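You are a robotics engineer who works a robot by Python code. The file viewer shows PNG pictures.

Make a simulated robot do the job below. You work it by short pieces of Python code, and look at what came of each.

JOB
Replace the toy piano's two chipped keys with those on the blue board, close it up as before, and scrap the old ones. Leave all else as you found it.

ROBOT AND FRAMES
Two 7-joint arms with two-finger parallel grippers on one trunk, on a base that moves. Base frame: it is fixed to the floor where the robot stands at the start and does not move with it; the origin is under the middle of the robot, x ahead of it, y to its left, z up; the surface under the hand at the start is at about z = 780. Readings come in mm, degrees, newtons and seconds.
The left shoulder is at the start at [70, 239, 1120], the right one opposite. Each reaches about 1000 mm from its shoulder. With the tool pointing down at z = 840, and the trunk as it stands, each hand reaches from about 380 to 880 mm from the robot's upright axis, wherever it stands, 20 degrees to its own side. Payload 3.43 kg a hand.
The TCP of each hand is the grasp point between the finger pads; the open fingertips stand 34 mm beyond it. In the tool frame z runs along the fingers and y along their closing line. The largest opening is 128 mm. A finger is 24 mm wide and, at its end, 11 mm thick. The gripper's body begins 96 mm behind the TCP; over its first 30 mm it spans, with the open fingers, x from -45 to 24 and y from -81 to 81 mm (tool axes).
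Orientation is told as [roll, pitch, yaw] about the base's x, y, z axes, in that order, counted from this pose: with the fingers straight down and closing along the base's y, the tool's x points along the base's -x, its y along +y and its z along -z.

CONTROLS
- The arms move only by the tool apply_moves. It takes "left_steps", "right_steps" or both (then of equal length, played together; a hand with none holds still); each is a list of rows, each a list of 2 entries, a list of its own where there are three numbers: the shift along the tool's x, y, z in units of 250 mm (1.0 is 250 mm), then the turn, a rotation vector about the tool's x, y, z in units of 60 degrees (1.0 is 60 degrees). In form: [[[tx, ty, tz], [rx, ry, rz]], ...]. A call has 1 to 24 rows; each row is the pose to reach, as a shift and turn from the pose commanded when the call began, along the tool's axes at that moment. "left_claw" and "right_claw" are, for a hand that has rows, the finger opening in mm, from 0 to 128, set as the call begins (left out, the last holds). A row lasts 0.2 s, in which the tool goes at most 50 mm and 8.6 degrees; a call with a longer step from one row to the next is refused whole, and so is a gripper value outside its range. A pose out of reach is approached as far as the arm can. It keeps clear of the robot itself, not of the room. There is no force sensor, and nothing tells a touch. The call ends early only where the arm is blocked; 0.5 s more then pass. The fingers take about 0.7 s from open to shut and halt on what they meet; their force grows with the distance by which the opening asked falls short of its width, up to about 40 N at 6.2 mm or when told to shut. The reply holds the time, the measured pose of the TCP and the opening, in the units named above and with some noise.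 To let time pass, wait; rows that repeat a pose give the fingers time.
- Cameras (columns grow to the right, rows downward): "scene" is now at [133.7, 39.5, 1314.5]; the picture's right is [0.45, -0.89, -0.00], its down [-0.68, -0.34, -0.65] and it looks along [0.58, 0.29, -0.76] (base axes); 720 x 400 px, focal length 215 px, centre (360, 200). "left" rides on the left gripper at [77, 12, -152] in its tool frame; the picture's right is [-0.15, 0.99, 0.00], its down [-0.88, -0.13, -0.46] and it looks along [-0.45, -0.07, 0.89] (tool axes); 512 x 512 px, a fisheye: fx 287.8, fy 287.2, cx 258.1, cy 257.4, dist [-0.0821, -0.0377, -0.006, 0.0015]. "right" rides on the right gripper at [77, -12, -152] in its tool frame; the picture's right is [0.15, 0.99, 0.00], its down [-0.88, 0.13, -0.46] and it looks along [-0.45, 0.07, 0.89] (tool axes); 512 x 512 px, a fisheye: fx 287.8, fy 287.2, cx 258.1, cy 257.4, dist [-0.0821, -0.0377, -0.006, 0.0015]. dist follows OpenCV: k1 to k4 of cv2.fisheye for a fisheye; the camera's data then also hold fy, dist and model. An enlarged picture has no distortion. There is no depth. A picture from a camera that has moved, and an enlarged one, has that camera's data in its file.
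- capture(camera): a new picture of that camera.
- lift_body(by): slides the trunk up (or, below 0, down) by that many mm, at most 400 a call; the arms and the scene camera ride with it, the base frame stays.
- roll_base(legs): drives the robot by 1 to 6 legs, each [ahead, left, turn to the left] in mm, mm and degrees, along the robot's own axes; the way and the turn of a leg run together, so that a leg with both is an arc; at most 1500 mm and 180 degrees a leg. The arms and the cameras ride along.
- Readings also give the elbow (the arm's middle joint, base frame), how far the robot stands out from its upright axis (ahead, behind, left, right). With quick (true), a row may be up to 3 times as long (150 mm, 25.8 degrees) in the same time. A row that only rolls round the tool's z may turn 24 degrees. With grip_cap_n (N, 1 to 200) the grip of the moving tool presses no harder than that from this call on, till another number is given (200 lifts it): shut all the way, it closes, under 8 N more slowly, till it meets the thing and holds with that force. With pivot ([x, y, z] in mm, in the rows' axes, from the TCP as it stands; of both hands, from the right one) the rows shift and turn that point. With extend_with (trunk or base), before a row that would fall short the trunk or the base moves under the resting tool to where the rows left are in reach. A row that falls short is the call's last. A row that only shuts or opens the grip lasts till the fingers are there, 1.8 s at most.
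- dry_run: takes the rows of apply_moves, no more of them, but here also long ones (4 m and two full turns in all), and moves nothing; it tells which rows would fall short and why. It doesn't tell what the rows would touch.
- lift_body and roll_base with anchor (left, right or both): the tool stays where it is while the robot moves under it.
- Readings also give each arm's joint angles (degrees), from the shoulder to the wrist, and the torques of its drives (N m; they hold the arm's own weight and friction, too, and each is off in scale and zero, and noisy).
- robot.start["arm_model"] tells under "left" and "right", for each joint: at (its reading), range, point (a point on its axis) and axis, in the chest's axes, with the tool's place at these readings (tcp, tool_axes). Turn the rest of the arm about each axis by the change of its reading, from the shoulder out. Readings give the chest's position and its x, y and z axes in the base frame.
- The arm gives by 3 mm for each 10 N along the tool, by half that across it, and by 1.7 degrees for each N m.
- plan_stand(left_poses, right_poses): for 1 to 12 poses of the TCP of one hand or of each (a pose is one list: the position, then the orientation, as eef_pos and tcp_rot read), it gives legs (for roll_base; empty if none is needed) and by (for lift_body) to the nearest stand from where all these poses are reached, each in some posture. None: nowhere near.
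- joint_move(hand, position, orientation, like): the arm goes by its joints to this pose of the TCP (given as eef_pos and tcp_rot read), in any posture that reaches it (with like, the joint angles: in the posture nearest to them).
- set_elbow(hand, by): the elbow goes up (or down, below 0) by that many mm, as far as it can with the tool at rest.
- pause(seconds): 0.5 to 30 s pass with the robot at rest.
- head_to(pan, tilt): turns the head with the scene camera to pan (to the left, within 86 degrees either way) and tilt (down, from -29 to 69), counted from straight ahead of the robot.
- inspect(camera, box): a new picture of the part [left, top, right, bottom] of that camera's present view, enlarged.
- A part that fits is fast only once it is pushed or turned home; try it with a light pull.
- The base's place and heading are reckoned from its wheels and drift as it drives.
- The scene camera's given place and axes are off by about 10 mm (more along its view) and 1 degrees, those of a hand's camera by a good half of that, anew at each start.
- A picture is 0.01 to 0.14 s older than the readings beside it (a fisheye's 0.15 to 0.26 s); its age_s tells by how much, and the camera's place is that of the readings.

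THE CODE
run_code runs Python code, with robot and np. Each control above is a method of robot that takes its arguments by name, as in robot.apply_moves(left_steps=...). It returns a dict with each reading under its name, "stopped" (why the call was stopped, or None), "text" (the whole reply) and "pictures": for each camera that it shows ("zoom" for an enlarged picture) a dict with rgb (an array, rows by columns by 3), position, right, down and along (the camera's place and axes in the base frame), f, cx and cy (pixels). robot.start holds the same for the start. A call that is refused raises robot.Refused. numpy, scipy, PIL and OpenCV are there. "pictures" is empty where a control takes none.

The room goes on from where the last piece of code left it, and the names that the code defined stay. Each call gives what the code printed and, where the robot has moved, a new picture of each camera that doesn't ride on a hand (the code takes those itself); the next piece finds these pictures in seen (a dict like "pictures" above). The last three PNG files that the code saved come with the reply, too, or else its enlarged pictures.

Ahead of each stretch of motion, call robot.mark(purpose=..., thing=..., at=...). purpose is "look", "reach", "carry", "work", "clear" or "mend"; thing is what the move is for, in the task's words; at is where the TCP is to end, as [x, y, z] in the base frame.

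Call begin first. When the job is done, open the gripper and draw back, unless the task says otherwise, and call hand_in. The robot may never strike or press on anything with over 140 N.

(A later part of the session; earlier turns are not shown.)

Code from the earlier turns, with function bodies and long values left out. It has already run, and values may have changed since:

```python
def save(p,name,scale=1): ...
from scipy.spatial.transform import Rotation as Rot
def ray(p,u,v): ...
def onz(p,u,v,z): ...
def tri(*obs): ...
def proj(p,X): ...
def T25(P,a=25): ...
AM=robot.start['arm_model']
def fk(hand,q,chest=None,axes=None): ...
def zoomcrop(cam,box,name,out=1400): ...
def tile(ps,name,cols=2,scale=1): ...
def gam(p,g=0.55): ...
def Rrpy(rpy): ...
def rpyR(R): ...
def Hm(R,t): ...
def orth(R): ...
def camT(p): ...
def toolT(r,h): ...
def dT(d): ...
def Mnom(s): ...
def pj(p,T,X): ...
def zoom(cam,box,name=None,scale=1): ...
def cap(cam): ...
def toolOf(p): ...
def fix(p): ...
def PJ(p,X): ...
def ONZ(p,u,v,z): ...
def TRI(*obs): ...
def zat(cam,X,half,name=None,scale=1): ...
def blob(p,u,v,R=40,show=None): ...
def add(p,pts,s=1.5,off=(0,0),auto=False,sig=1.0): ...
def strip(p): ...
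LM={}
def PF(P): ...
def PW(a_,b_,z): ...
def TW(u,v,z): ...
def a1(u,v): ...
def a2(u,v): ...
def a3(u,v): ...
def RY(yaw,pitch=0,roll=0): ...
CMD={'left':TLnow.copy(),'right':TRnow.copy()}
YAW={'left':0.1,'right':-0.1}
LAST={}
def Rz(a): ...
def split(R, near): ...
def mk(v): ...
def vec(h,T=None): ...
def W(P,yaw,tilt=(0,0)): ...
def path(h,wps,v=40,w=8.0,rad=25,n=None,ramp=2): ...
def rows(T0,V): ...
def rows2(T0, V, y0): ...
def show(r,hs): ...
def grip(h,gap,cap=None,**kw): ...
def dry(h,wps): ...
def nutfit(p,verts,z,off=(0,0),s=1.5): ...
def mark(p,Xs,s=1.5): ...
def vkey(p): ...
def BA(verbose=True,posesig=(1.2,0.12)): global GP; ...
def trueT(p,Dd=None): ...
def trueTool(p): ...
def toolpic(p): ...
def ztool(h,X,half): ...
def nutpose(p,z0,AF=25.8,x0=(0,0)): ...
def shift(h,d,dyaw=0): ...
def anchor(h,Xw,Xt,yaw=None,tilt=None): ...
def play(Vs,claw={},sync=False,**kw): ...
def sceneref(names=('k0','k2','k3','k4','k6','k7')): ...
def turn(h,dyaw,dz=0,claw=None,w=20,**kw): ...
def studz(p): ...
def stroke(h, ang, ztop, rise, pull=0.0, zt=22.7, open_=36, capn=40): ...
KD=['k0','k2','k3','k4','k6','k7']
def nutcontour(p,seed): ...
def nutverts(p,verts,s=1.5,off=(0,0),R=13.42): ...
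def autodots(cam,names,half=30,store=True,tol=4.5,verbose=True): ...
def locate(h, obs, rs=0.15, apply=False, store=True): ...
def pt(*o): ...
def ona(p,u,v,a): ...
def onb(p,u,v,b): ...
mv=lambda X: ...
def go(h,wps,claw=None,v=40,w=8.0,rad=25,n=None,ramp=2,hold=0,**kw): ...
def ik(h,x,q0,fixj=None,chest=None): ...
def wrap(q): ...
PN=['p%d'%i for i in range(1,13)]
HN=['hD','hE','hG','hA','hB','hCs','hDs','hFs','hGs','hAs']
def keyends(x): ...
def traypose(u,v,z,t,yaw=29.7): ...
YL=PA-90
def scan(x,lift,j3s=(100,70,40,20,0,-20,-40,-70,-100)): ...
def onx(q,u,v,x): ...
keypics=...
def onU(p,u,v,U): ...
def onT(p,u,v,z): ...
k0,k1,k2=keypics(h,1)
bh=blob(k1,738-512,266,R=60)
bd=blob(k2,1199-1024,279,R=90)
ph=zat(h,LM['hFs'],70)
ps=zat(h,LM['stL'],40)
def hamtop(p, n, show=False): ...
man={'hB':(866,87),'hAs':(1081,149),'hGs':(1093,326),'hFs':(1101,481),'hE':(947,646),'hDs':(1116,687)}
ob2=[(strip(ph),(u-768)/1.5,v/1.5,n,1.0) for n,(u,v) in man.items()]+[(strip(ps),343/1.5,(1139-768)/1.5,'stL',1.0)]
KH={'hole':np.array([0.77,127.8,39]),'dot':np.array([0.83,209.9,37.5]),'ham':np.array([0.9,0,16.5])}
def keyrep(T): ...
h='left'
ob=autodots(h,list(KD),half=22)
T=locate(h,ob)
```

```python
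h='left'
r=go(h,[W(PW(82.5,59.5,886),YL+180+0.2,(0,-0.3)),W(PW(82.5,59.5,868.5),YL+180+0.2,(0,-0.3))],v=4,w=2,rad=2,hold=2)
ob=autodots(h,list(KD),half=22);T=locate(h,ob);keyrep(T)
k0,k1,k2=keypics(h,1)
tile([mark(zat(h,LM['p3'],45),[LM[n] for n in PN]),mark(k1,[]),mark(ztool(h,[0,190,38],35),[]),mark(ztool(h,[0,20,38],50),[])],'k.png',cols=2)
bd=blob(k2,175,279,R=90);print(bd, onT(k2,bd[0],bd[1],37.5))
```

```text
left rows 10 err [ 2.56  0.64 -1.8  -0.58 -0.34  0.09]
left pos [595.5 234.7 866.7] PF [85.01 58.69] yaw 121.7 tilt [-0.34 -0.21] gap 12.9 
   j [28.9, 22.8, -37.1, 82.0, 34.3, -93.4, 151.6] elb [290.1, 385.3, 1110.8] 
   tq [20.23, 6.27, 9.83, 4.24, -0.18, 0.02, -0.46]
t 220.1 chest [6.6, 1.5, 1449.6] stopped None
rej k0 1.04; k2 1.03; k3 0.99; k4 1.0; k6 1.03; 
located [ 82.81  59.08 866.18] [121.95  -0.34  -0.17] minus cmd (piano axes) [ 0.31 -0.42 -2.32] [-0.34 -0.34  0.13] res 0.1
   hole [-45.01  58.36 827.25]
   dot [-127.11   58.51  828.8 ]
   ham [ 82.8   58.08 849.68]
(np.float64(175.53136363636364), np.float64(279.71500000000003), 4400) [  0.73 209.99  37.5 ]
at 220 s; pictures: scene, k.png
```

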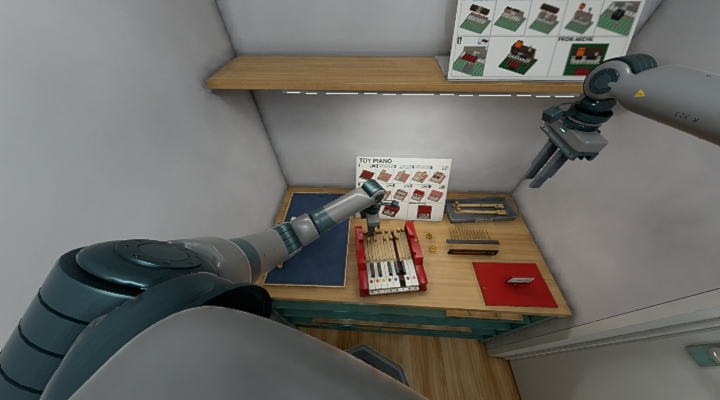

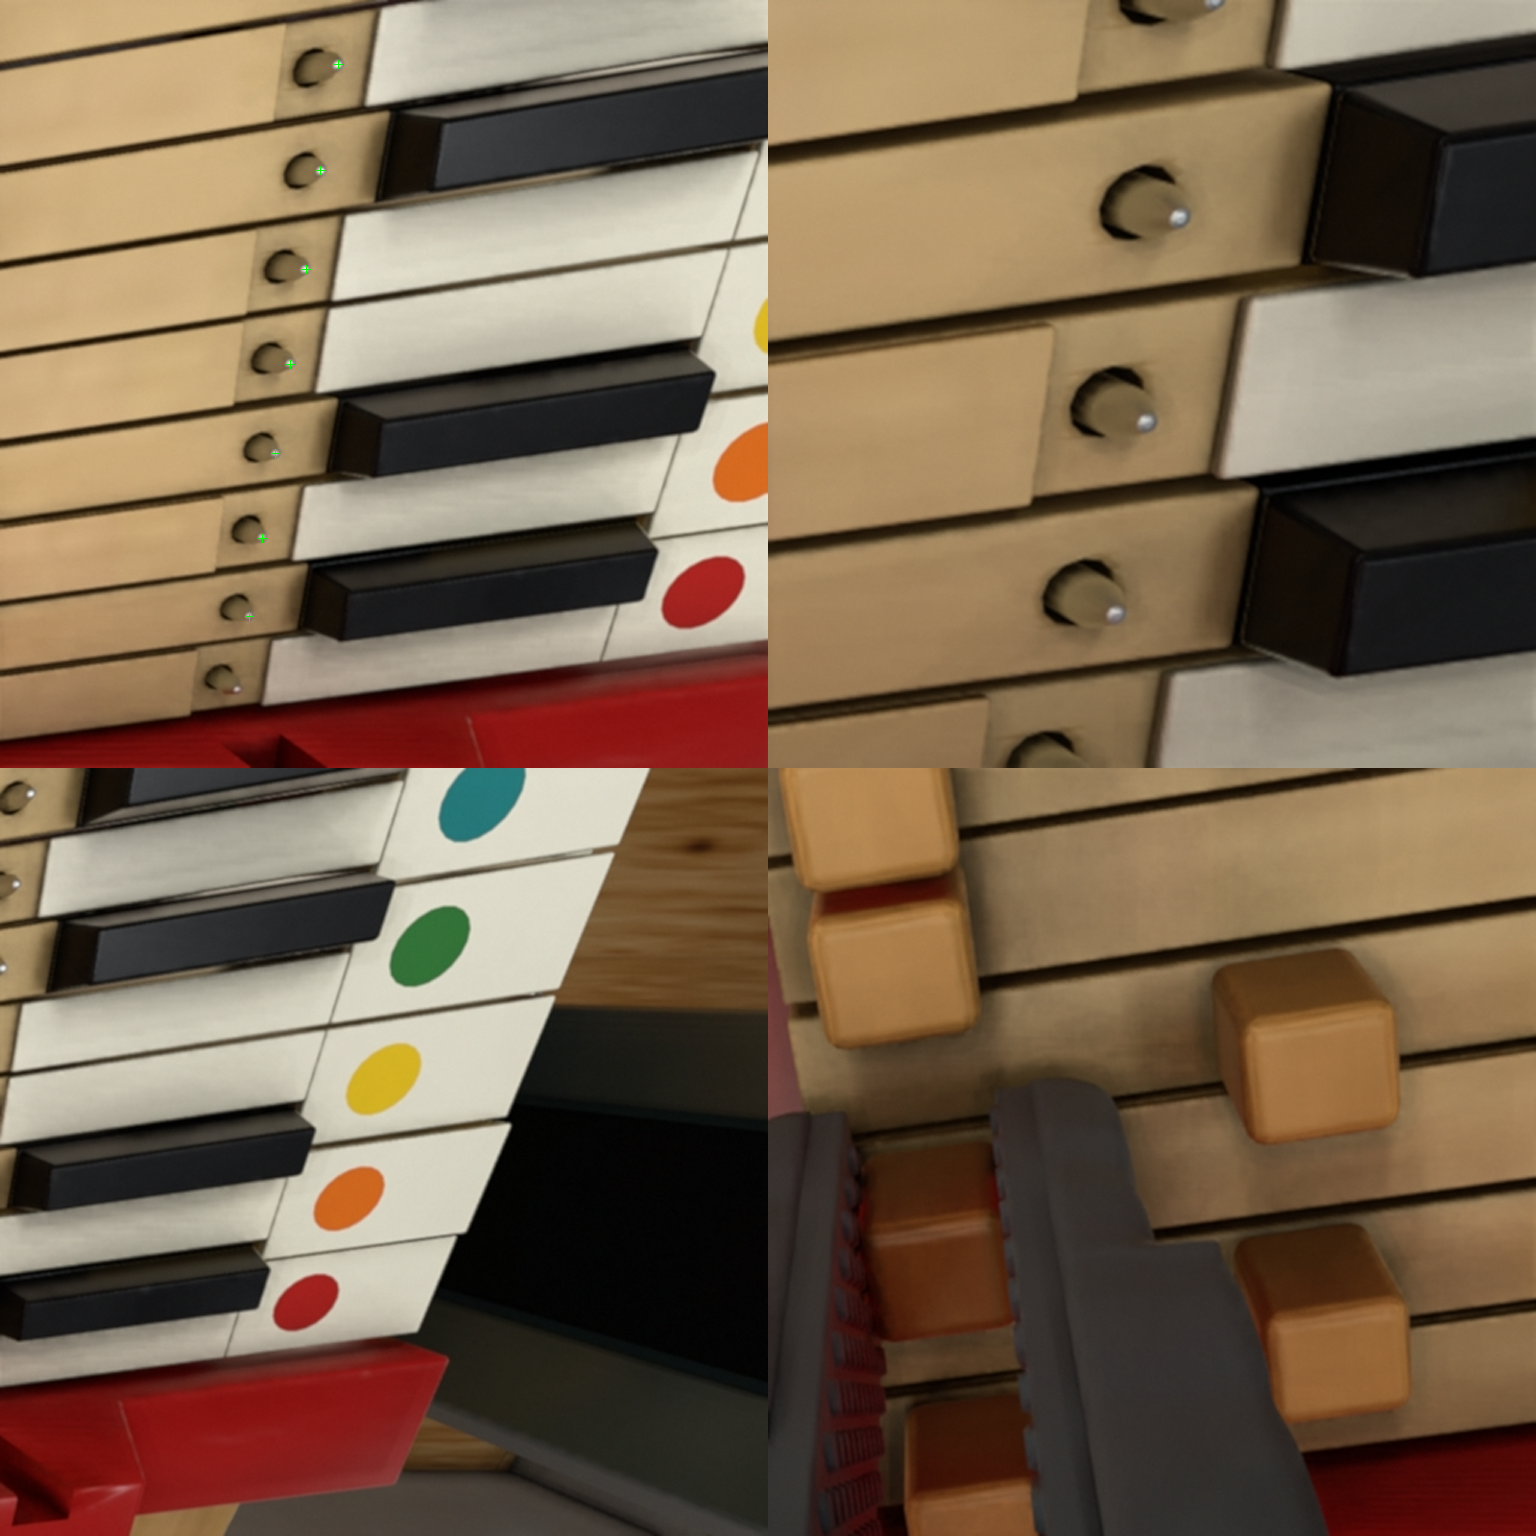

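```python
h='left'
r=go(h,[W(PW(82.5,59.7,867.4),YL+180+0.2,(0,-0.3))],v=4,w=2,hold=0,quiet=True)
robot.mark(purpose='clear',thing='new orange-dot key, seated',at=[float(x) for x in PW(82.8,59,930)])
r=grip(h,23,quiet=True)
print(r['left_finger_gap'])
r=go(h,[W(PW(82.5,59.7,925),YL+180)],v=20,w=2,hold=2)
ob=autodots(h,list(KD),half=22);T=locate(h,ob)
p=zat(h,PW(-90,58.7,827.6),50);p2=zat(h,PW(70,58.7,840),50)
tile([mark(p,[PW(-127,58.6,827.6),LM['p2']]),mark(p2,[LM['hD']])],'k.png')
for nm,x in [('hoverB',W(LM['bham']+[0,0,90],114.3)),('graspB',W(LM['bham']+[0,0,16],114.3)),('upB',W(LM['bham']+[0,0,125],114.3))]:
    print(nm);scan(x,330)
```

```text
22.9
left rows 7 err [ 3.56  1.07 -3.   -0.38  0.01  0.36]
left pos [596.4 235.3 922. ] PF [86.09 58.72] yaw 121.7 tilt [0.01 0.36] gap 22.9 
   j [30.9, 23.8, -35.0, 88.5, 36.3, -101.7, 153.5] elb [299.3, 397.0, 1120.0] 
   tq [21.09, 6.05, 10.57, 3.78, -0.11, -0.07, -0.46]
t 222.8 chest [6.5, 1.6, 1449.6] stopped None
k0 1.06; k2 1.06; k3 1.06; k4 1.06; k6 1.03; k7 1.07; 
located [ 84.39  58.81 921.67] [121.96  -0.07   0.4 ] minus cmd (piano axes) [ 1.89 -0.89 -3.33] [-0.12 -0.07  0.4 ] res 0.1
hoverB
   [ 47. -11. 100. 116. -45. -94.   7.] elbow [ 380.  186. 1156.] v 8.0
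   [  20.   -9.   70.  116.  -23. -113.   36.] elbow [ 224.  203. 1050.] v 90.0
   [  -7.   10.   40.  116.   14. -117.   81.] elbow [  42.  337. 1032.] v 288.0
   [ -23.   35.   20.  116.   40. -100.  115.] elbow [ -34.  496. 1121.] v 464.0
   [-30.  63.   0. 116.  53. -74. 139.] elbow [   1.  623. 1266.] v 564.0
   [-23.  78. -20. 116.  56. -59. 150.] elbow [  59.  656. 1342.] v 570.0
   [ -7.  82. -40. 116.  57. -54. 154.] elbow [  85.  662. 1368.] v 564.0
   [ 20.  84. -70. 116.  56. -50. 158.] elbow [ 105.  664. 1385.] v 557.0
   [  47.   85. -100.  116.   56.  -47.  160.] elbow [ 119.  664. 1397.] v 551.0
graspB
   [ 40. -12. 100. 106. -38. -87.  14.] elbow [ 342.  182. 1122.] v 21.0
   [  15.  -10.   70.  106.  -18. -102.   41.] elbow [ 195.  197. 1040.] v 96.0
   [  -8.    7.   40.  106.   10. -104.   78.] elbow [  38.  311. 1027.] v 266.0
   [-20.  27.  20. 106.  31. -94. 105.] elbow [ -29.  443. 1084.] v 413.0
   [-25.  49.   0. 106.  45. -77. 127.] elbow [ -17.  564. 1181.] v 518.0
   [-20.  64. -20. 106.  51. -62. 141.] elbow [  33.  622. 1256.] v 550.0
   [ -8.  72. -40. 106.  52. -53. 149.] elbow [  75.  642. 1296.] v 550.0
   [ 15.  77. -70. 106.  53. -46. 157.] elbow [ 115.  650. 1328.] v 540.0
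   [  40.   77. -100.  106.   52.  -40.  163.] elbow [ 148.  651. 1349.] v 527.0
upB
   [ 51. -11. 100. 120. -49. -95.   3.] elbow [ 400.  192. 1178.] v 5.0
   [  22.   -8.   70.  120.  -27. -118.   33.] elbow [ 242.  210. 1057.] v 88.0
   [  -7.   13.   40.  120.   17. -122.   84.] elbow [  47.  354. 1036.] v 301.0
   [ -25.   41.   20.  120.   46. -101.  121.] elbow [ -34.  529. 1149.] v 494.0
   [-35.  74.   0. 120.  58. -67. 146.] elbow [  29.  652. 1335.] v 579.0
   [-25.  85. -20. 120.  59. -56. 154.] elbow [  78.  666. 1393.] v 571.0
   [ -7.  87. -40. 120.  59. -53. 156.] elbow [  90.  667. 1405.] v 566.0
   [ 22.  88. -70. 120.  59. -51. 157.] elbow [  98.  667. 1412.] v 563.0
   [  51.   88. -100.  120.   59.  -50.  158.] elbow [ 103.  667. 1416.] v 561.0
at 223 s; pictures: scene, k.png
```

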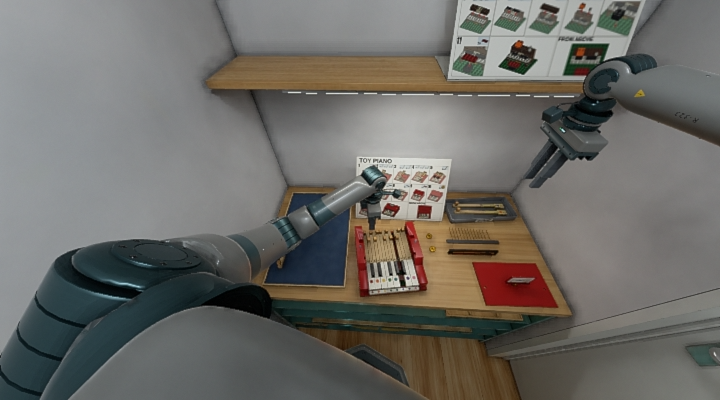

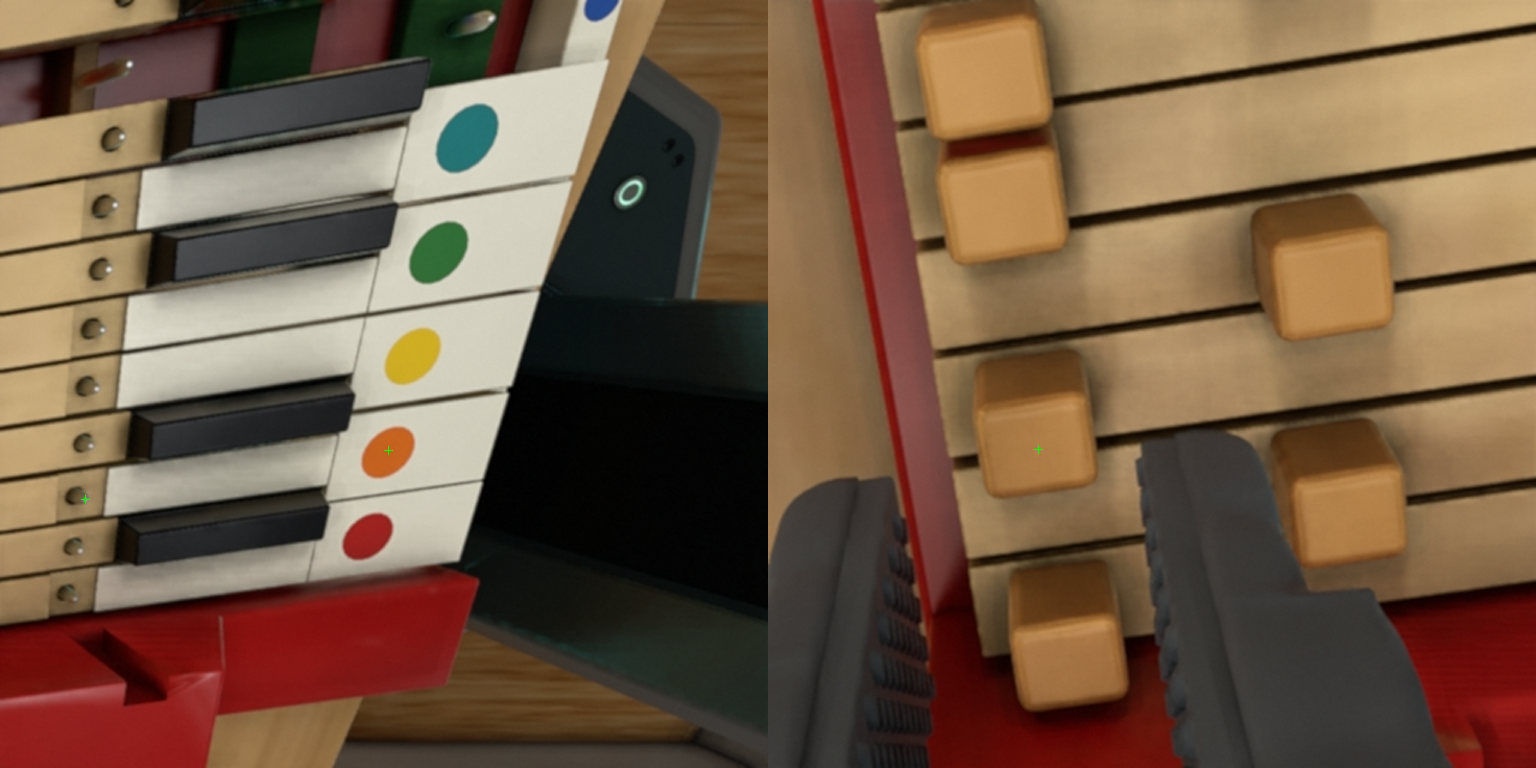

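```python
h='left'
ch=LAST['chest position'];q0=np.array(LAST['left_joint angles'])
xB=W(LM['bham']+[0,0,85],114.3)
for j3 in (80,90,100,110):
    q1,e=ik(h,xB,[40,-11,j3,116,-38,-100,17],(2,j3),ch);print(q1.round(),e)
q1,e=ik(h,xB,[40,-11,95,116,-38,-100,17],(2,95),ch)
for t in np.linspace(0,1,11):
    q=q0+(q1-q0)*t;P_,R_,pts=fk(h,q,ch)
    print(round(t,1),'tcp',T25(P_).round(),'tip',(P_+R_@[0,0,34])[2].round(),'tilt',np.degrees(np.arccos(-R_[2,2])).round(),'elb',T25(pts[3]).round(),'wr',T25(pts[5]).round())
d=LM['bh']-LM['bham'];print(np.degrees(np.arctan2(d[1],d[0])),T25(LM['bham']),T25(LM['bh']),T25(LM['bd']))
```

```text
[  28.  -12.   80.  116.  -31. -107.   26.] 1.1909758088043361e-11
[  37.  -12.   90.  116.  -38. -101.   16.] 1.6312296022900467e-13
[ 47. -12. 100. 116. -44. -93.   8.] 2.359451521637218e-13
[ 56.  -9. 110. 116. -49. -85.  -0.] 1.0139401862020492e-09
code91:10: RuntimeWarning: invalid value encountered in arccos
  print(round(t,1),'tcp',T25(P_).round(),'tip',(P_+R_@[0,0,34])[2].round(),'tilt',np.degrees(np.arccos(-R_[2,2])).round(),'elb',T25(pts[3]).round(),'wr',T25(pts[5]).round())
0.0 tcp [639. -36. 927.] tip 893.0 tilt nan elb [ 439.  233. 1121.] wr [ 639.  -36. 1163.]
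0.1 tcp [ 709.  -48. 1000.] tip 966.0 tilt 12.0 elb [ 443.  210. 1122.] wr [ 669.  -17. 1230.]
0.2 tcp [ 768.  -28. 1068.] tip 1037.0 tilt 23.0 elb [ 445.  188. 1123.] wr [ 690.   21. 1285.]
0.3 tcp [ 812.   19. 1122.] tip 1093.0 tilt 31.0 elb [ 445.  167. 1124.] wr [ 701.   71. 1323.]
0.4 tcp [ 836.   86. 1154.] tip 1126.0 tilt 37.0 elb [ 444.  146. 1125.] wr [ 702.  129. 1343.]
0.5 tcp [ 837.  163. 1159.] tip 1132.0 tilt 39.0 elb [ 441.  126. 1125.] wr [ 692.  189. 1343.]
0.6 tcp [ 814.  238. 1137.] tip 1110.0 tilt 37.0 elb [ 436.  105. 1126.] wr [ 671.  244. 1325.]
0.7 tcp [ 765.  301. 1092.] tip 1063.0 tilt 32.0 elb [ 429.   84. 1127.] wr [ 640.  289. 1292.]
0.8 tcp [ 693.  342. 1032.] tip 1001.0 tilt 24.0 elb [ 421.   62. 1127.] wr [ 599.  322. 1248.]
0.9 tcp [600. 355. 969.] tip 936.0 tilt 13.0 elb [ 410.   39. 1129.] wr [ 549.  339. 1199.]
1.0 tcp [491. 340. 913.] tip 879.0 tilt nan elb [ 398.   15. 1132.] wr [ 491.  340. 1149.]
24.278793248207492 [495.77 337.51 825.32] [623.72 335.9  802.79] [705.65 333.33 804.12]
at 223 s; pictures: none, as the robot has not moved
```

```python
def jac(h,q,ch):
    m=AM[h];R=np.eye(3);t=np.zeros(3);ax=[];ps=[]
    for i in range(7):
        p=np.array(m['point'][i]);a=np.array(m['axis'][i]);a=a/np.linalg.norm(a)
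        ps.append(R@p+t);ax.append(R@a)
        Ri=Rot.from_rotvec(a*np.radians(q[i]-m['at'][i])).as_matrix()
        t=R@(p-Ri@p)+t;R=R@Ri
    tcp=R@np.array(m['tcp'])+t
    A=np.array(robot.start['chest axes']).T
    return np.array([np.r_[A@np.cross(a,tcp-p),A@a*300] for a,p in zip(ax,ps)]).T
def sim(h,q0,V,ch,wt=np.ones(7),sub=4):
    q=np.array(q0,float);out=[]
    P0,R0,_=fk(h,q,ch);off=mk(V[0])[:3,3]-P0
    for a,b in zip(V[:-1],V[1:]):
        for s in range(1,sub+1):
            T=mk(a+(b-a)*s/sub)
            for it in range(3):
                P_,R_,pts=fk(h,q,ch);e=np.r_[T[:3,3]-off-P_,Rot.from_matrix(T[:3,:3]@R_.T).as_rotvec()*300]
                J=jac(h,q,ch)*wt;q=q+np.degrees(wt*(np.linalg.pinv(J)@e))
        out.append(q.copy())
    return np.array(out)
ch=LAST['chest position']
V=np.array([W([618,437,945],48),W(PW(110,190,956),105),W(PW(82.8,60,954),YL+180),W(PW(82.8,58.8,912),YL+180)])
print(sim('left',[40.1,-6.4,46.8,78.7,-32.6,-102.9,3.0],V,ch,sub=12).round())
print('actual [30.2, 24.5, -36.5, 88.7, 36.2, -99.7, 154.8]')
q0=np.array(LAST['left_joint angles'])
V=np.array([vec('left')+(xB-vec('left'))*t for t in np.linspace(0,1,7)])
for q in sim('left',q0,V,ch): print(q.round(),T25(fk('left',q,ch)[2][3]).round())
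```

```text
[[  40.  -24.   57.   99.  -46. -101.   48.]
 [  43.  -35.   57.   93.  -53.  -93.   77.]
 [  41.  -34.   58.   88.  -51.  -88.   79.]]
actual [30.2, 24.5, -36.5, 88.7, 36.2, -99.7, 154.8]
[  24.   31.  -32.   97.   39. -102.  153.] [ 417.  296. 1118.]
[  17.   38.  -29.  104.   42. -100.  152.] [ 391.  359. 1126.]
[  9.  45. -25. 110.  45. -96. 150.] [ 363.  420. 1146.]
[ -0.  52. -20. 113.  48. -89. 147.] [ 334.  477. 1179.]
[-12.  60. -14. 115.  51. -81. 144.] [ 307.  527. 1226.]
[-28.  67.  -6. 115.  55. -70. 141.] [ 287.  566. 1284.]
at 223 s; pictures: none, as the robot has not moved
```

```python
h='left'
def jpath(qa,qb,n=6):
    for t in np.linspace(0,1,n+1):
        q=qa+(qb-qa)*t;P_,R_,pts=fk(h,q,ch)
        print('  ',round(t,1),'tcp',T25(P_).round(),'tilt',np.degrees(np.arccos(min(1,-R_[2,2]))).round(),'elb',T25(pts[3]).round(),'wr',T25(pts[5]).round(),'body y+',T25(P_+R_@[0,81,-100]).round(),'y-',T25(P_+R_@[0,-81,-100]).round(),'x-',T25(P_+R_@[-45,0,-100]).round())
for (u,v,z,j3) in [(600,150,915,30),(580,150,905,30),(600,150,925,40)]:
    xm=W(TW(u,v,z),118)
    qm,e=ik(h,xm,[25,-5,j3,100,-20,-110,90],(2,j3),ch);print((u,v,z),qm.round(),round(e,2))
    jpath(q0,qm);jpath(qm,q1)
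```

```text
(600, 150, 915) [  14.   -5.   30.  105.  -13. -115.   84.] 0.0
   0.0 tcp [639. -36. 927.] tilt 0.0 elb [ 439.  233. 1121.] wr [ 639.  -36. 1163.] body y+ [ 559.  -46. 1027.] y- [ 719.  -27. 1027.] x- [ 634.    8. 1027.]
   0.2 tcp [659. -45. 953.] tilt 6.0 elb [ 419.  210. 1103.] wr [ 643.  -29. 1188.] body y+ [ 571.  -42. 1047.] y- [ 733.  -34. 1058.] x- [ 650.    7. 1049.]
   0.3 tcp [675. -32. 970.] tilt 9.0 elb [ 396.  189. 1087.] wr [ 645.   -9. 1203.] body y+ [ 582.  -23. 1058.] y- [ 743.  -22. 1079.] x- [ 662.   23. 1064.]
   0.5 tcp [681.  -2. 975.] tilt 11.0 elb [ 370.  168. 1072.] wr [ 644.   23. 1207.] body y+ [ 586.    9. 1060.] y- [ 746.    9. 1086.] x- [ 666.   54. 1069.]
   0.7 tcp [673.  43. 966.] tilt 10.0 elb [ 342.  148. 1060.] wr [ 638.   62. 1199.] body y+ [ 578.   51. 1053.] y- [ 738.   52. 1077.] x- [ 658.   96. 1061.]
   0.8 tcp [646.  97. 946.] tilt 6.0 elb [ 311.  130. 1050.] wr [ 622.  106. 1181.] body y+ [ 555.   99. 1037.] y- [ 716.  103. 1053.] x- [ 635.  146. 1043.]
   1.0 tcp [595. 152. 917.] tilt 0.0 elb [ 279.  111. 1043.] wr [ 595.  152. 1154.] body y+ [ 515.  148. 1018.] y- [ 676.  156. 1018.] x- [ 593.  197. 1018.]
   0.0 tcp [595. 152. 917.] tilt 0.0 elb [ 279.  111. 1043.] wr [ 595.  152. 1154.] body y+ [ 515.  148. 1018.] y- [ 676.  156. 1018.] x- [ 593.  197. 1018.]
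   0.2 tcp [620. 204. 939.] tilt 5.0 elb [ 303.   95. 1053.] wr [ 600.  203. 1175.] body y+ [ 531.  199. 1032.] y- [ 692.  208. 1046.] x- [ 609.  249. 1039.]
   0.3 tcp [624. 255. 952.] tilt 8.0 elb [ 326.   80. 1066.] wr [ 593.  249. 1186.] body y+ [ 531.  247. 1041.] y- [ 691.  258. 1062.] x- [ 608.  297. 1052.]
   0.5 tcp [610. 298. 955.] tilt 9.0 elb [ 347.   64. 1080.] wr [ 576.  288. 1188.] body y+ [ 516.  289. 1042.] y- [ 676.  299. 1066.] x- [ 593.  339. 1056.]
   0.7 tcp [581. 329. 948.] tilt 8.0 elb [ 366.   48. 1096.] wr [ 552.  317. 1182.] body y+ [ 489.  320. 1037.] y- [ 649.  328. 1057.] x- [ 566.  369. 1049.]
   0.8 tcp [540. 344. 933.] tilt 5.0 elb [ 383.   32. 1113.] wr [ 523.  335. 1168.] body y+ [ 452.  337. 1026.] y- [ 614.  342. 1039.] x- [ 531.  385. 1034.]
   1.0 tcp [491. 340. 913.] tilt 0.0 elb [ 398.   15. 1132.] wr [ 491.  340. 1149.] body y+ [ 410.  341. 1013.] y- [ 572.  339. 1013.] x- [ 492.  385. 1013.]
(580, 150, 905) [  12.   -6.   30.  107.  -12. -114.   84.] 0.0
   0.0 tcp [639. -36. 927.] tilt 0.0 elb [ 439.  233. 1121.] wr [ 639.  -36. 1163.] body y+ [ 559.  -46. 1027.] y- [ 719.  -27. 1027.] x- [ 634.    8. 1027.]
   0.2 tcp [655. -47. 950.] tilt 6.0 elb [ 416.  210. 1101.] wr [ 639.  -30. 1185.] body y+ [ 567.  -43. 1045.] y- [ 729.  -37. 1055.] x- [ 646.    5. 1047.]
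   0.3 tcp [667. -36. 966.] tilt 9.0 elb [ 390.  188. 1083.] wr [ 638.  -10. 1198.] body y+ [ 574.  -26. 1054.] y- [ 735.  -25. 1074.] x- [ 655.   19. 1059.]
   0.5 tcp [671.  -6. 969.] tilt 11.0 elb [ 361.  167. 1067.] wr [ 635.   21. 1200.] body y+ [ 575.    6. 1054.] y- [ 735.    5. 1079.] x- [ 657.   50. 1062.]
   0.7 tcp [660.  39. 958.] tilt 10.0 elb [ 328.  148. 1054.] wr [ 625.   61. 1191.] body y+ [ 565.   48. 1045.] y- [ 725.   48. 1069.] x- [ 646.   93. 1053.]
   0.8 tcp [630.  94. 936.] tilt 6.0 elb [ 294.  129. 1044.] wr [ 606.  106. 1171.] body y+ [ 539.   97. 1028.] y- [ 700.  101. 1044.] x- [ 619.  144. 1034.]
   1.0 tcp [575. 152. 907.] tilt 0.0 elb [ 257.  111. 1037.] wr [ 575.  152. 1144.] body y+ [ 495.  148. 1008.] y- [ 656.  156. 1008.] x- [ 573.  197. 1008.]
   0.0 tcp [575. 152. 907.] tilt 0.0 elb [ 257.  111. 1037.] wr [ 575.  152. 1144.] body y+ [ 495.  148. 1008.] y- [ 656.  156. 1008.] x- [ 573.  197. 1008.]
   0.2 tcp [603. 206. 930.] tilt 5.0 elb [ 286.   95. 1048.] wr [ 584.  202. 1166.] body y+ [ 514.  199. 1023.] y- [ 676.  209. 1037.] x- [ 592.  249. 1031.]
   0.3 tcp [611. 257. 945.] tilt 8.0 elb [ 312.   79. 1061.] wr [ 580.  248. 1179.] body y+ [ 517.  248. 1034.] y- [ 678.  259. 1055.] x- [ 595.  298. 1046.]
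   0.5 tcp [600. 301. 950.] tilt 9.0 elb [ 337.   64. 1076.] wr [ 566.  287. 1183.] body y+ [ 506.  290. 1037.] y- [ 665.  300. 1061.] x- [ 582.  340. 1051.]
   0.7 tcp [574. 331. 945.] tilt 8.0 elb [ 359.   48. 1092.] wr [ 545.  316. 1179.] body y+ [ 481.  320. 1034.] y- [ 642.  329. 1054.] x- [ 559.  370. 1047.]
   0.8 tcp [536. 345. 931.] tilt 5.0 elb [ 379.   32. 1111.] wr [ 520.  334. 1167.] body y+ [ 448.  338. 1025.] y- [ 610.  343. 1037.] x- [ 527.  385. 1033.]
   1.0 tcp [491. 340. 913.] tilt 0.0 elb [ 398.   15. 1132.] wr [ 491.  340. 1149.] body y+ [ 410.  341. 1013.] y- [ 572.  339. 1013.] x- [ 492.  385. 1013.]
(600, 150, 925) [  20.  -13.   40.  106.  -24. -112.   72.] 0.0
   0.0 tcp [639. -36. 927.] tilt 0.0 elb [ 439.  233. 1121.] wr [ 639.  -36. 1163.] body y+ [ 559.  -46. 1027.] y- [ 719.  -27. 1027.] x- [ 634.    8. 1027.]
   0.2 tcp [674. -54. 969.] tilt 8.0 elb [ 422.  200. 1105.] wr [ 648.  -33. 1202.] body y+ [ 582.  -48. 1059.] y- [ 743.  -42. 1076.] x- [ 662.   -0. 1063.]
   0.3 tcp [701. -43. 998.] tilt 14.0 elb [ 402.  168. 1091.] wr [ 654.  -12. 1228.] body y+ [ 602.  -30. 1079.] y- [ 760.  -29. 1112.] x- [ 682.   15. 1090.]
   0.5 tcp [ 713.   -7. 1009.] tilt 16.0 elb [ 378.  137. 1080.] wr [ 655.   23. 1236.] body y+ [ 610.    5. 1086.] y- [ 767.    6. 1126.] x- [ 690.   50. 1100.]
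   0.7 tcp [704.  44. 998.] tilt 14.0 elb [ 351.  107. 1071.] wr [ 648.   65. 1227.] body y+ [ 601.   51. 1076.] y- [ 759.   54. 1114.] x- [ 680.   98. 1091.]
   0.8 tcp [665. 101. 968.] tilt 9.0 elb [ 322.   78. 1065.] wr [ 629.  110. 1201.] body y+ [ 570.  102. 1055.] y- [ 730.  107. 1079.] x- [ 649.  149. 1065.]
   1.0 tcp [595. 152. 928.] tilt 0.0 elb [ 289.   50. 1062.] wr [ 595.  152. 1164.] body y+ [ 515.  148. 1028.] y- [ 676.  156. 1028.] x- [ 593.  197. 1028.]
   0.0 tcp [595. 152. 928.] tilt 0.0 elb [ 289.   50. 1062.] wr [ 595.  152. 1164.] body y+ [ 515.  148. 1028.] y- [ 676.  156. 1028.] x- [ 593.  197. 1028.]
   0.2 tcp [604. 201. 937.] tilt 3.0 elb [ 310.   45. 1071.] wr [ 594.  199. 1173.] body y+ [ 519.  196. 1033.] y- [ 681.  204. 1041.] x- [ 597.  245. 1037.]
   0.3 tcp [601. 246. 942.] tilt 4.0 elb [ 330.   39. 1082.] wr [ 584.  241. 1178.] body y+ [ 513.  240. 1036.] y- [ 674.  248. 1048.] x- [ 591.  289. 1043.]
   0.5 tcp [586. 284. 942.] tilt 5.0 elb [ 349.   34. 1093.] wr [ 567.  278. 1177.] body y+ [ 498.  278. 1035.] y- [ 659.  285. 1048.] x- [ 576.  326. 1043.]
   0.7 tcp [562. 314. 936.] tilt 4.0 elb [ 366.   28. 1105.] wr [ 545.  307. 1172.] body y+ [ 474.  308. 1030.] y- [ 636.  314. 1042.] x- [ 553.  356. 1037.]
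   0.8 tcp [529. 333. 926.] tilt 3.0 elb [ 382.   22. 1118.] wr [ 519.  328. 1162.] body y+ [ 444.  330. 1023.] y- [ 606.  332. 1030.] x- [ 524.  376. 1027.]
   1.0 tcp [491. 340. 913.] tilt 0.0 elb [ 398.   15. 1132.] wr [ 491.  340. 1149.] body y+ [ 410.  341. 1013.] y- [ 572.  339. 1013.] x- [ 492.  385. 1013.]
at 223 s; pictures: none, as the robot has not moved
```

```python
h='left'
robot.mark(purpose='reach',thing='new blue-dot key on the blue board',at=[float(x) for x in LM['bham']+[0,0,16]])
xm=W(TW(610,150,915),118)
qm,e=ik(h,xm,[25,-5,33,100,-20,-110,90],(2,33),ch);print(qm.round())
r=robot.joint_move(hand=h,position=xm[:3].tolist(),orientation=[0,0,118.],like=qm.tolist());LAST.update(r)
print(r['stopped'],r['left_joint angles'],r['left_eef_pos'],r['left_tcp_rot'],r['t'],r['chest position'])
if r['stopped'] is None and r['left_joint angles'][2]>15:
    xB=W(LM['bham']+[0,0,80],114.3)
    q1,e=ik(h,xB,[40,-11,92,116,-38,-100,17],(2,92),ch)
    r=robot.joint_move(hand=h,position=xB[:3].tolist(),orientation=[0,0,114.3],like=q1.tolist());LAST.update(r)
    print(r['stopped'],r['left_joint angles'],r['left_eef_pos'],r['left_tcp_rot'],r['t'],r['chest position'])
    CMD[h]=mk(xB);YAW[h]=114.3
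else:
    CMD[h]=mk(xm);YAW[h]=118.
save(cap(h),'l.png',2)
```

```text
[  17.   -7.   33.  103.  -16. -113.   81.]
None [17.6, -7.5, 34.0, 103.0, -17.2, -112.6, 79.8] [488.1, 393.3, 915.2] [0.0, -0.1, 118.0] 226.4 [5.9, -0.1, 1450.0]
None [38.6, -12.4, 91.6, 114.9, -38.5, -98.7, 15.4] [306.2, 515.9, 905.5] [-0.1, -0.2, 114.3] 229.2 [6.0, -0.0, 1449.8]
at 229 s; pictures: scene, l.png
```

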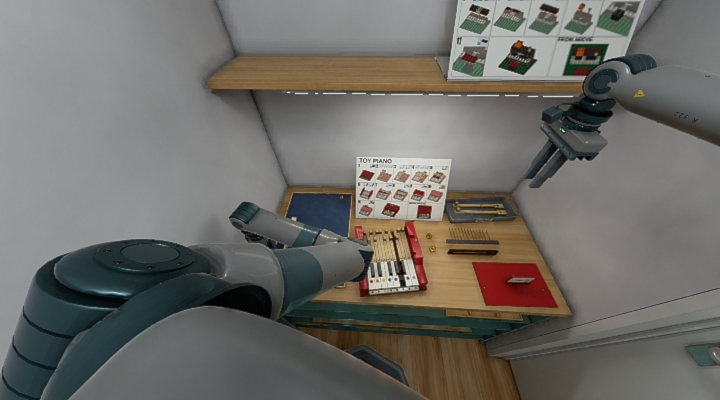

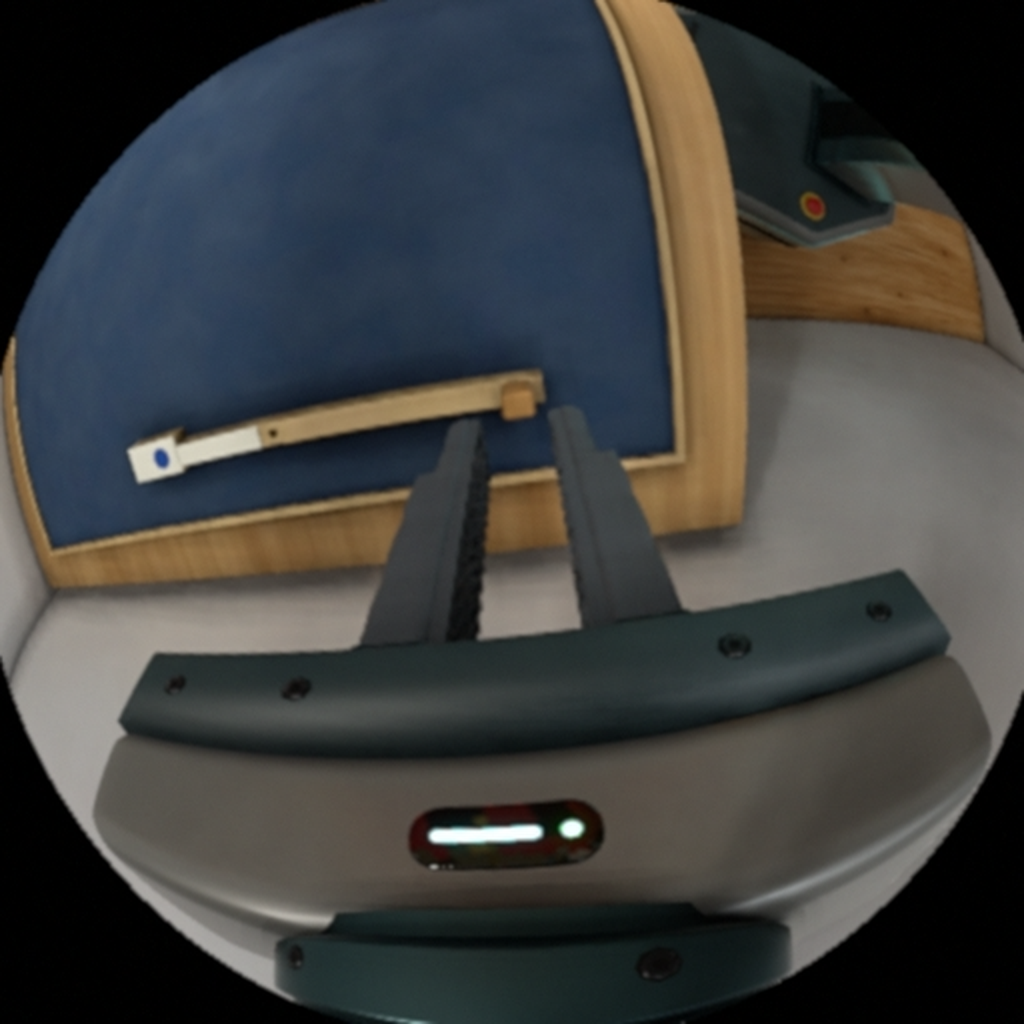

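```python
h='left'
a0=ztool(h,[0,0,80],22);a1=ztool(h,[0,-128,102],22);a2=ztool(h,[0,-210,101],22)
tile([a0,a1,a2],'k.png',cols=3)
```

```text
at 229 s; pictures: k.png
```

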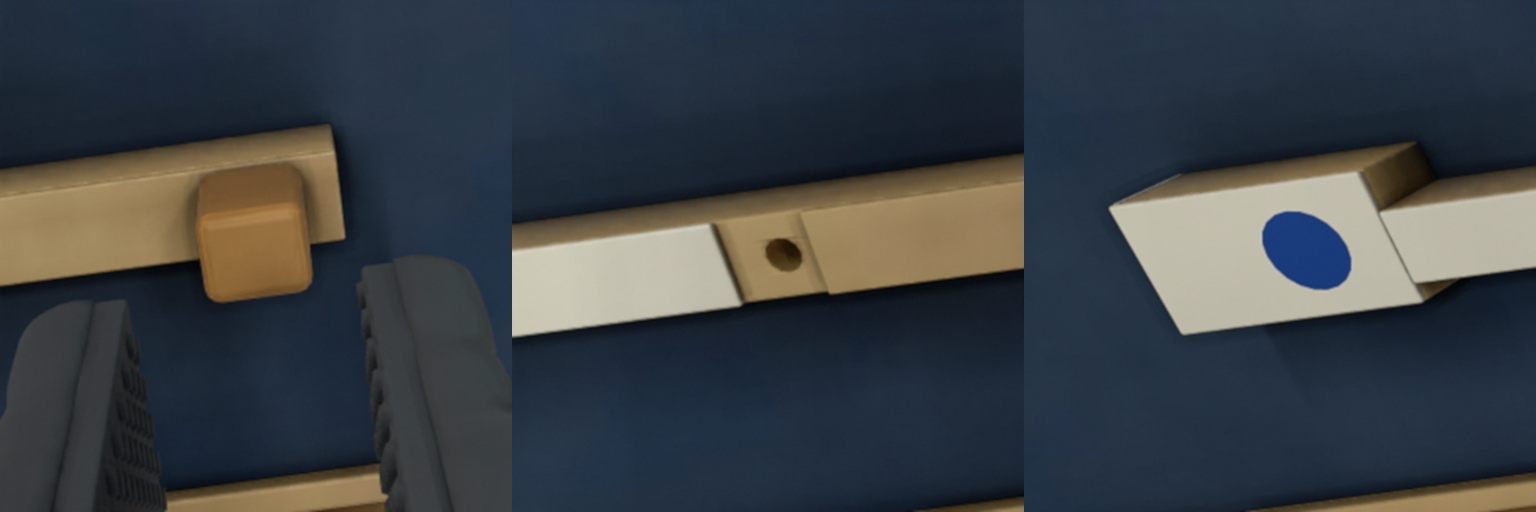

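```python
bh=blob(a1,783-512,255,R=50);bd=blob(a2,1306-1024,250,R=90);print(bh,bd)
for z in (78,79,80,81,82):
    A=onT(a0,255,253,z);B=onT(a1,783.5-512,255,z+22.5);C=onT(a2,bd[0],bd[1],z+21)
    print(z,A.round(2),B.round(2),C.round(2),np.linalg.norm((B-A)[:2]).round(2),np.linalg.norm((C-A)[:2]).round(2))
for uv in [(329,126),(333,152),(345,238)]: print(onT(a0,*uv,102).round(1))
```

```text
(np.float64(271.9214202561118), np.float64(253.87485448195577), 859) (np.float64(282.8618266978923), np.float64(250.64968774395004), 5124)
78 [ 1.46  0.12 78.  ] [   1.91 -126.56  100.5 ] [   3.83 -207.49   99.  ] 126.68 207.62
79 [ 1.15  0.08 79.  ] [   1.63 -127.08  101.5 ] [   3.56 -208.33  100.  ] 127.17 208.43
80 [ 0.85  0.05 80.  ] [   1.36 -127.6   102.5 ] [   3.29 -209.17  101.  ] 127.66 209.24
81 [ 0.54  0.02 81.  ] [   1.08 -128.13  103.5 ] [   3.01 -210.01  102.  ] 128.15 210.05
82 [ 0.24 -0.02 82.  ] [   0.8  -128.65  104.5 ] [   2.74 -210.85  103.  ] 128.63 210.85
[ 10.2  11.7 102. ]
[  6.6  11.8 102. ]
[ -5.5  12.  102. ]
at 229 s; pictures: none, as the robot has not moved
```

```python
h='left'
Tc=CMD[h];Pg=(Tc@np.array([0.6,0,64.4,1]))[:3];print(Pg)
r=go(h,[W(Pg+[0,0,21],114.05)],v=20,w=2,hold=2)
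a0=ztool(h,[0,0,37],28);a1=ztool(h,[0,-128,60],22);a2=ztool(h,[0,-210,58],22)
tile([a0,a1,a2],'k.png',cols=3)
```

```text
[306.93 514.86 840.92]
left rows 6 err [-0.23  0.24 -0.92  0.25  0.09  0.04]
left pos [306.7 515.1 861. ] PF [-10.76 449.66] yaw 114.3 tilt [0.09 0.04] gap 22.9 
   j [36.6, -12.7, 93.4, 109.0, -35.7, -93.1, 18.0] elb [322.9, 178.5, 1106.6] 
   tq [14.89, 4.38, -6.39, 3.73, -0.1, 0.06, -0.39]
t 230.9 chest [5.9, 0.1, 1449.8] stopped None
at 231 s; pictures: scene, k.png
```

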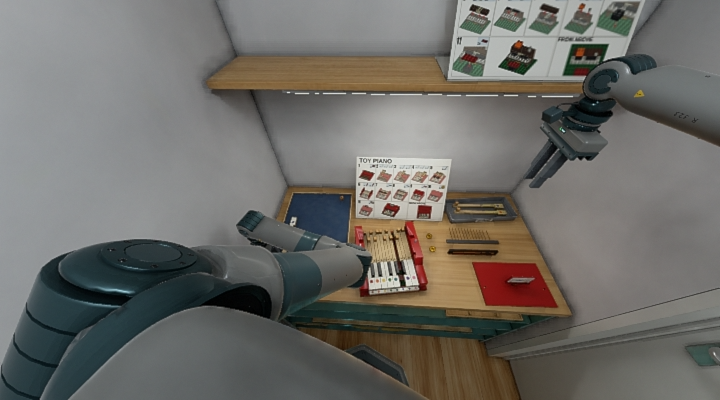

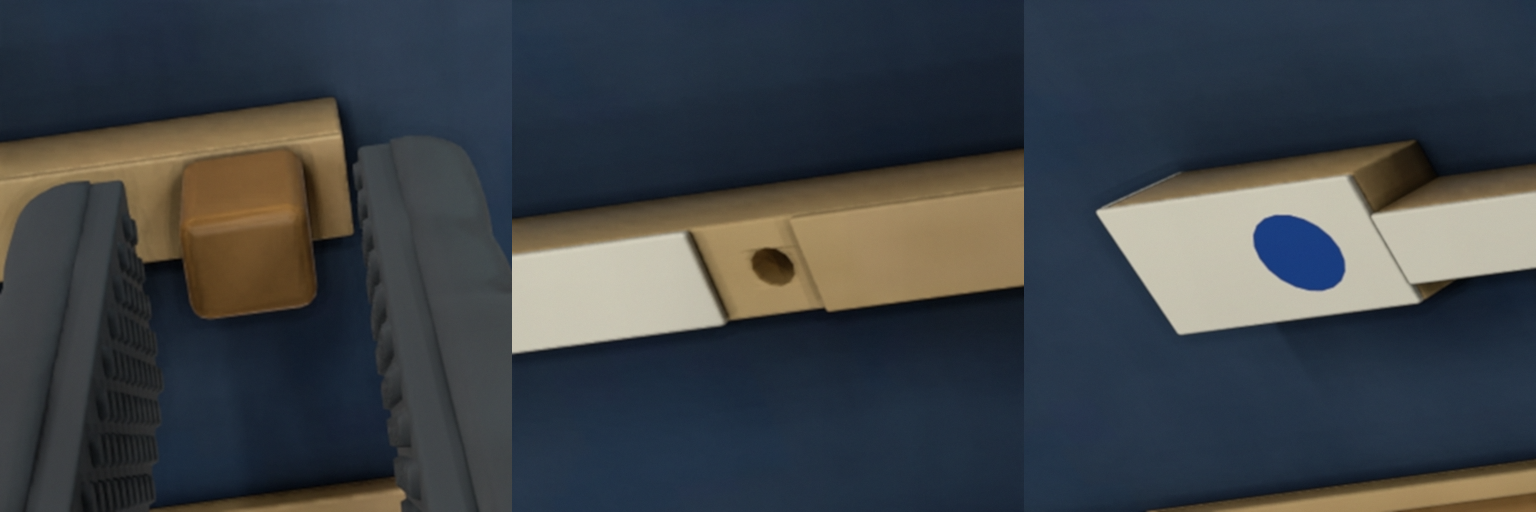

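```python
h='left'
bd=blob(a2,1299-1024,252,R=90)
best=None
for z in np.arange(33,41,0.25):
    A=onT(a0,250,262,z);B=onT(a1,773-512,266.5,z+22.5);C=onT(a2,bd[0],bd[1],z+21)
    e=abs(np.linalg.norm((C-A)[:2])-210)+abs(np.linalg.norm((B-A)[:2])-127.9)
    if best is None or e<best[0]: best=(e,z,A,B,C)
print(best)
e,z,A,B,C=best
assert abs(A[0])<2.5 and abs(A[1])<2.5 and 34<z<39
Pg=(CMD[h]@np.array([A[0],A[1],z-16.8,1]))[:3];print(Pg)
r=go(h,[W(Pg,114.05)],v=10,w=2,hold=1)
r=grip(h,0,cap=30)
kp=keypics(h,-1);tile(kp,'k.png',cols=3)
```

```text
(np.float64(0.07993376695014831), np.float64(35.75), array([ 0.38, -0.59, 35.75]), array([   0.6 , -128.42,   58.25]), array([   2.43, -210.58,   56.75]))
[307.63 514.76 842.97]
left rows 5 err [ 0.07  1.14  0.83 -0.25  0.01  0.22]
left pos [307.7 515.9 843.8] PF [ -9.48 449.8 ] yaw 113.8 tilt [0.01 0.22] gap 22.9 
   j [35.6, -12.5, 93.9, 106.2, -34.7, -90.8, 18.7] elb [316.8, 177.1, 1102.8] 
   tq [15.67, 4.34, -6.98, 3.68, -0.26, 0.01, -0.46]
t 232.2 chest [5.8, 0.1, 1449.8] stopped None
left rows 1 err [-0.03  1.64  0.83 -0.25  0.1   0.26]
left pos [307.6 516.4 843.8] PF [ -9.3  450.28] yaw 113.8 tilt [0.1  0.26] gap 12.7 
   j [35.6, -12.5, 93.9, 106.2, -34.8, -90.7, 18.8] elb [316.8, 177.1, 1102.8] 
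   tq [15.24, 3.04, -6.18, 4.06, -0.3, -0.12, -0.53]
t 233.5 chest [5.8, 0.1, 1449.8] stopped None
at 234 s; pictures: scene, k.png
```

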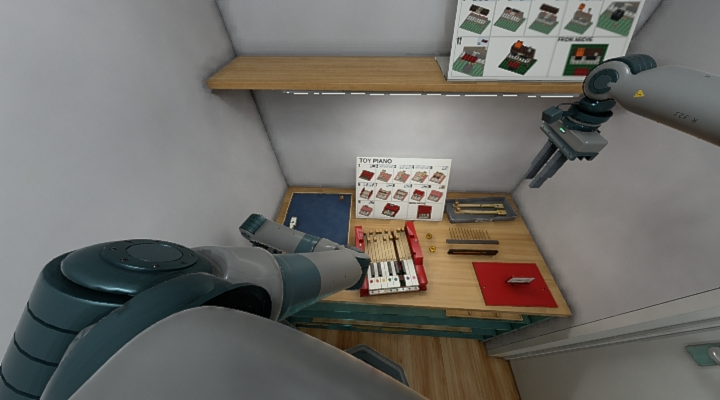

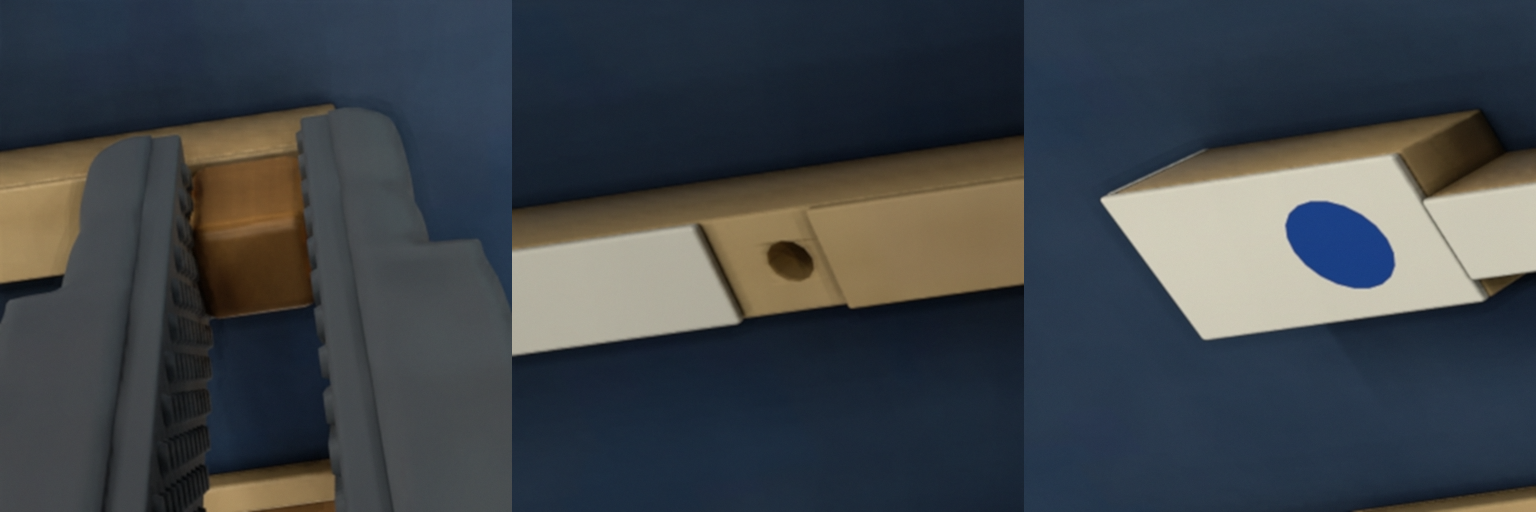

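```python
h='left'
x0=vec(h)
wps=[W(x0[:3]+[0,0,45],114.05),W(TW(540,260,950),80),W(TW(600,80,957),15),W(PW(82.8,-37,955),YL),W(PW(82.8,-37,912),YL)]
V=path(h,wps,v=32,w=7.5,rad=18)
print(len(V))
for x in V[::2]:
    T=mk(x);tip=T@np.array([0,-238,55,1.]);print(PF(x[:3]).round(),x[3].round(),'tip',PF(tip[:3]).round(),T25(tip[:3]).round(),'cam',T25((T@np.array([110,12,-150,1.]))[:3]).round())
print(robot.dry_run(left_steps=rows2(CMD[h],V[1::2] if len(V)>24 else V,0))['text'])
scan(V[-1],330)
```

```text
27
[-10. 449. 856.] 114.0 tip [226. 416. 801.] [734. 333. 801.] cam [ 483.  227. 1006.]
[ -3. 431. 902.] 107.0 tip [227. 367. 847.] [741. 285. 847.] cam [ 478.  213. 1052.]
[ 12. 395. 929.] 92.0 tip [217. 274. 874.] [744. 191. 874.] cam [ 470.  190. 1079.]
[ 26. 358. 950.] 77.0 tip [192. 188. 895.] [730. 102. 895.] cam [ 465.  172. 1100.]
[ 34. 315. 952.] 62.0 tip [152. 108. 897.] [699.  18. 897.] cam [ 462.  153. 1102.]
[ 43. 272. 954.] 47.0 tip [103.  42. 899.] [659. -54. 899.] cam [ 464.  138. 1104.]
[ 52. 229. 955.] 32.0 tip [ 50.  -9. 900.] [ 612. -110.  900.] cam [ 474.  125. 1105.]
[ 60. 186. 957.] 17.0 tip [ -3. -43. 902.] [ 564. -151.  902.] cam [ 491.  112. 1107.]
[ 65. 142. 957.] 2.0 tip [-55. -64. 902.] [ 515. -178.  902.] cam [ 513.   95. 1107.]
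[ 70.  97. 956.] -13.0 tip [-100.  -70.  901.] [ 471. -190.  901.] cam [ 540.   74. 1106.]
[ 74.  52. 956.] -28.0 tip [-133.  -66.  901.] [ 438. -189.  901.] cam [ 573.   48. 1106.]
[ 78.   7. 955.] -43.0 tip [-152.  -53.  900.] [ 418. -179.  900.] cam [ 609.   16. 1105.]
[ 83. -36. 944.] -58.0 tip [-155.  -37.  889.] [ 412. -164.  889.] cam [ 646.  -23. 1094.]
[ 83. -37. 912.] -58.0 tip [-155.  -37.  857.] [ 412. -164.  857.] cam [ 647.  -24. 1062.]
every row is in reach
   [ 68. -40. 100.  75. -78. -62. -97.] elbow [ 391.  -10. 1312.] v -175.0
   [ 52. -39.  70.  75. -63. -77. -92.] elbow [ 354.   -5. 1239.] v -154.0
   [ 38. -31.  40.  75. -45. -91. -82.] elbow [ 321.   38. 1165.] v -101.0
   [  32.  -21.   20.   75.  -29. -100.  -70.] elbow [ 307.   95. 1122.] v -44.0
   [  29.   -9.    0.   75.   -8. -105.  -55.] elbow [ 306.  172. 1097.] v 26.0
   [  32.    3.  -20.   75.   13. -104.  -39.] elbow [ 321.  254. 1101.] v 95.0
   [ 38.  14. -40.  75.  33. -98. -25.] elbow [ 348.  322. 1132.] v 145.0
   [ 52.  23. -70.  75.  56. -84. -10.] elbow [ 395.  380. 1206.] v 177.0
   [  68.   24. -100.   75.   74.  -67.   -2.] elbow [ 441.  388. 1291.] v 165.0
at 234 s; pictures: scene
```

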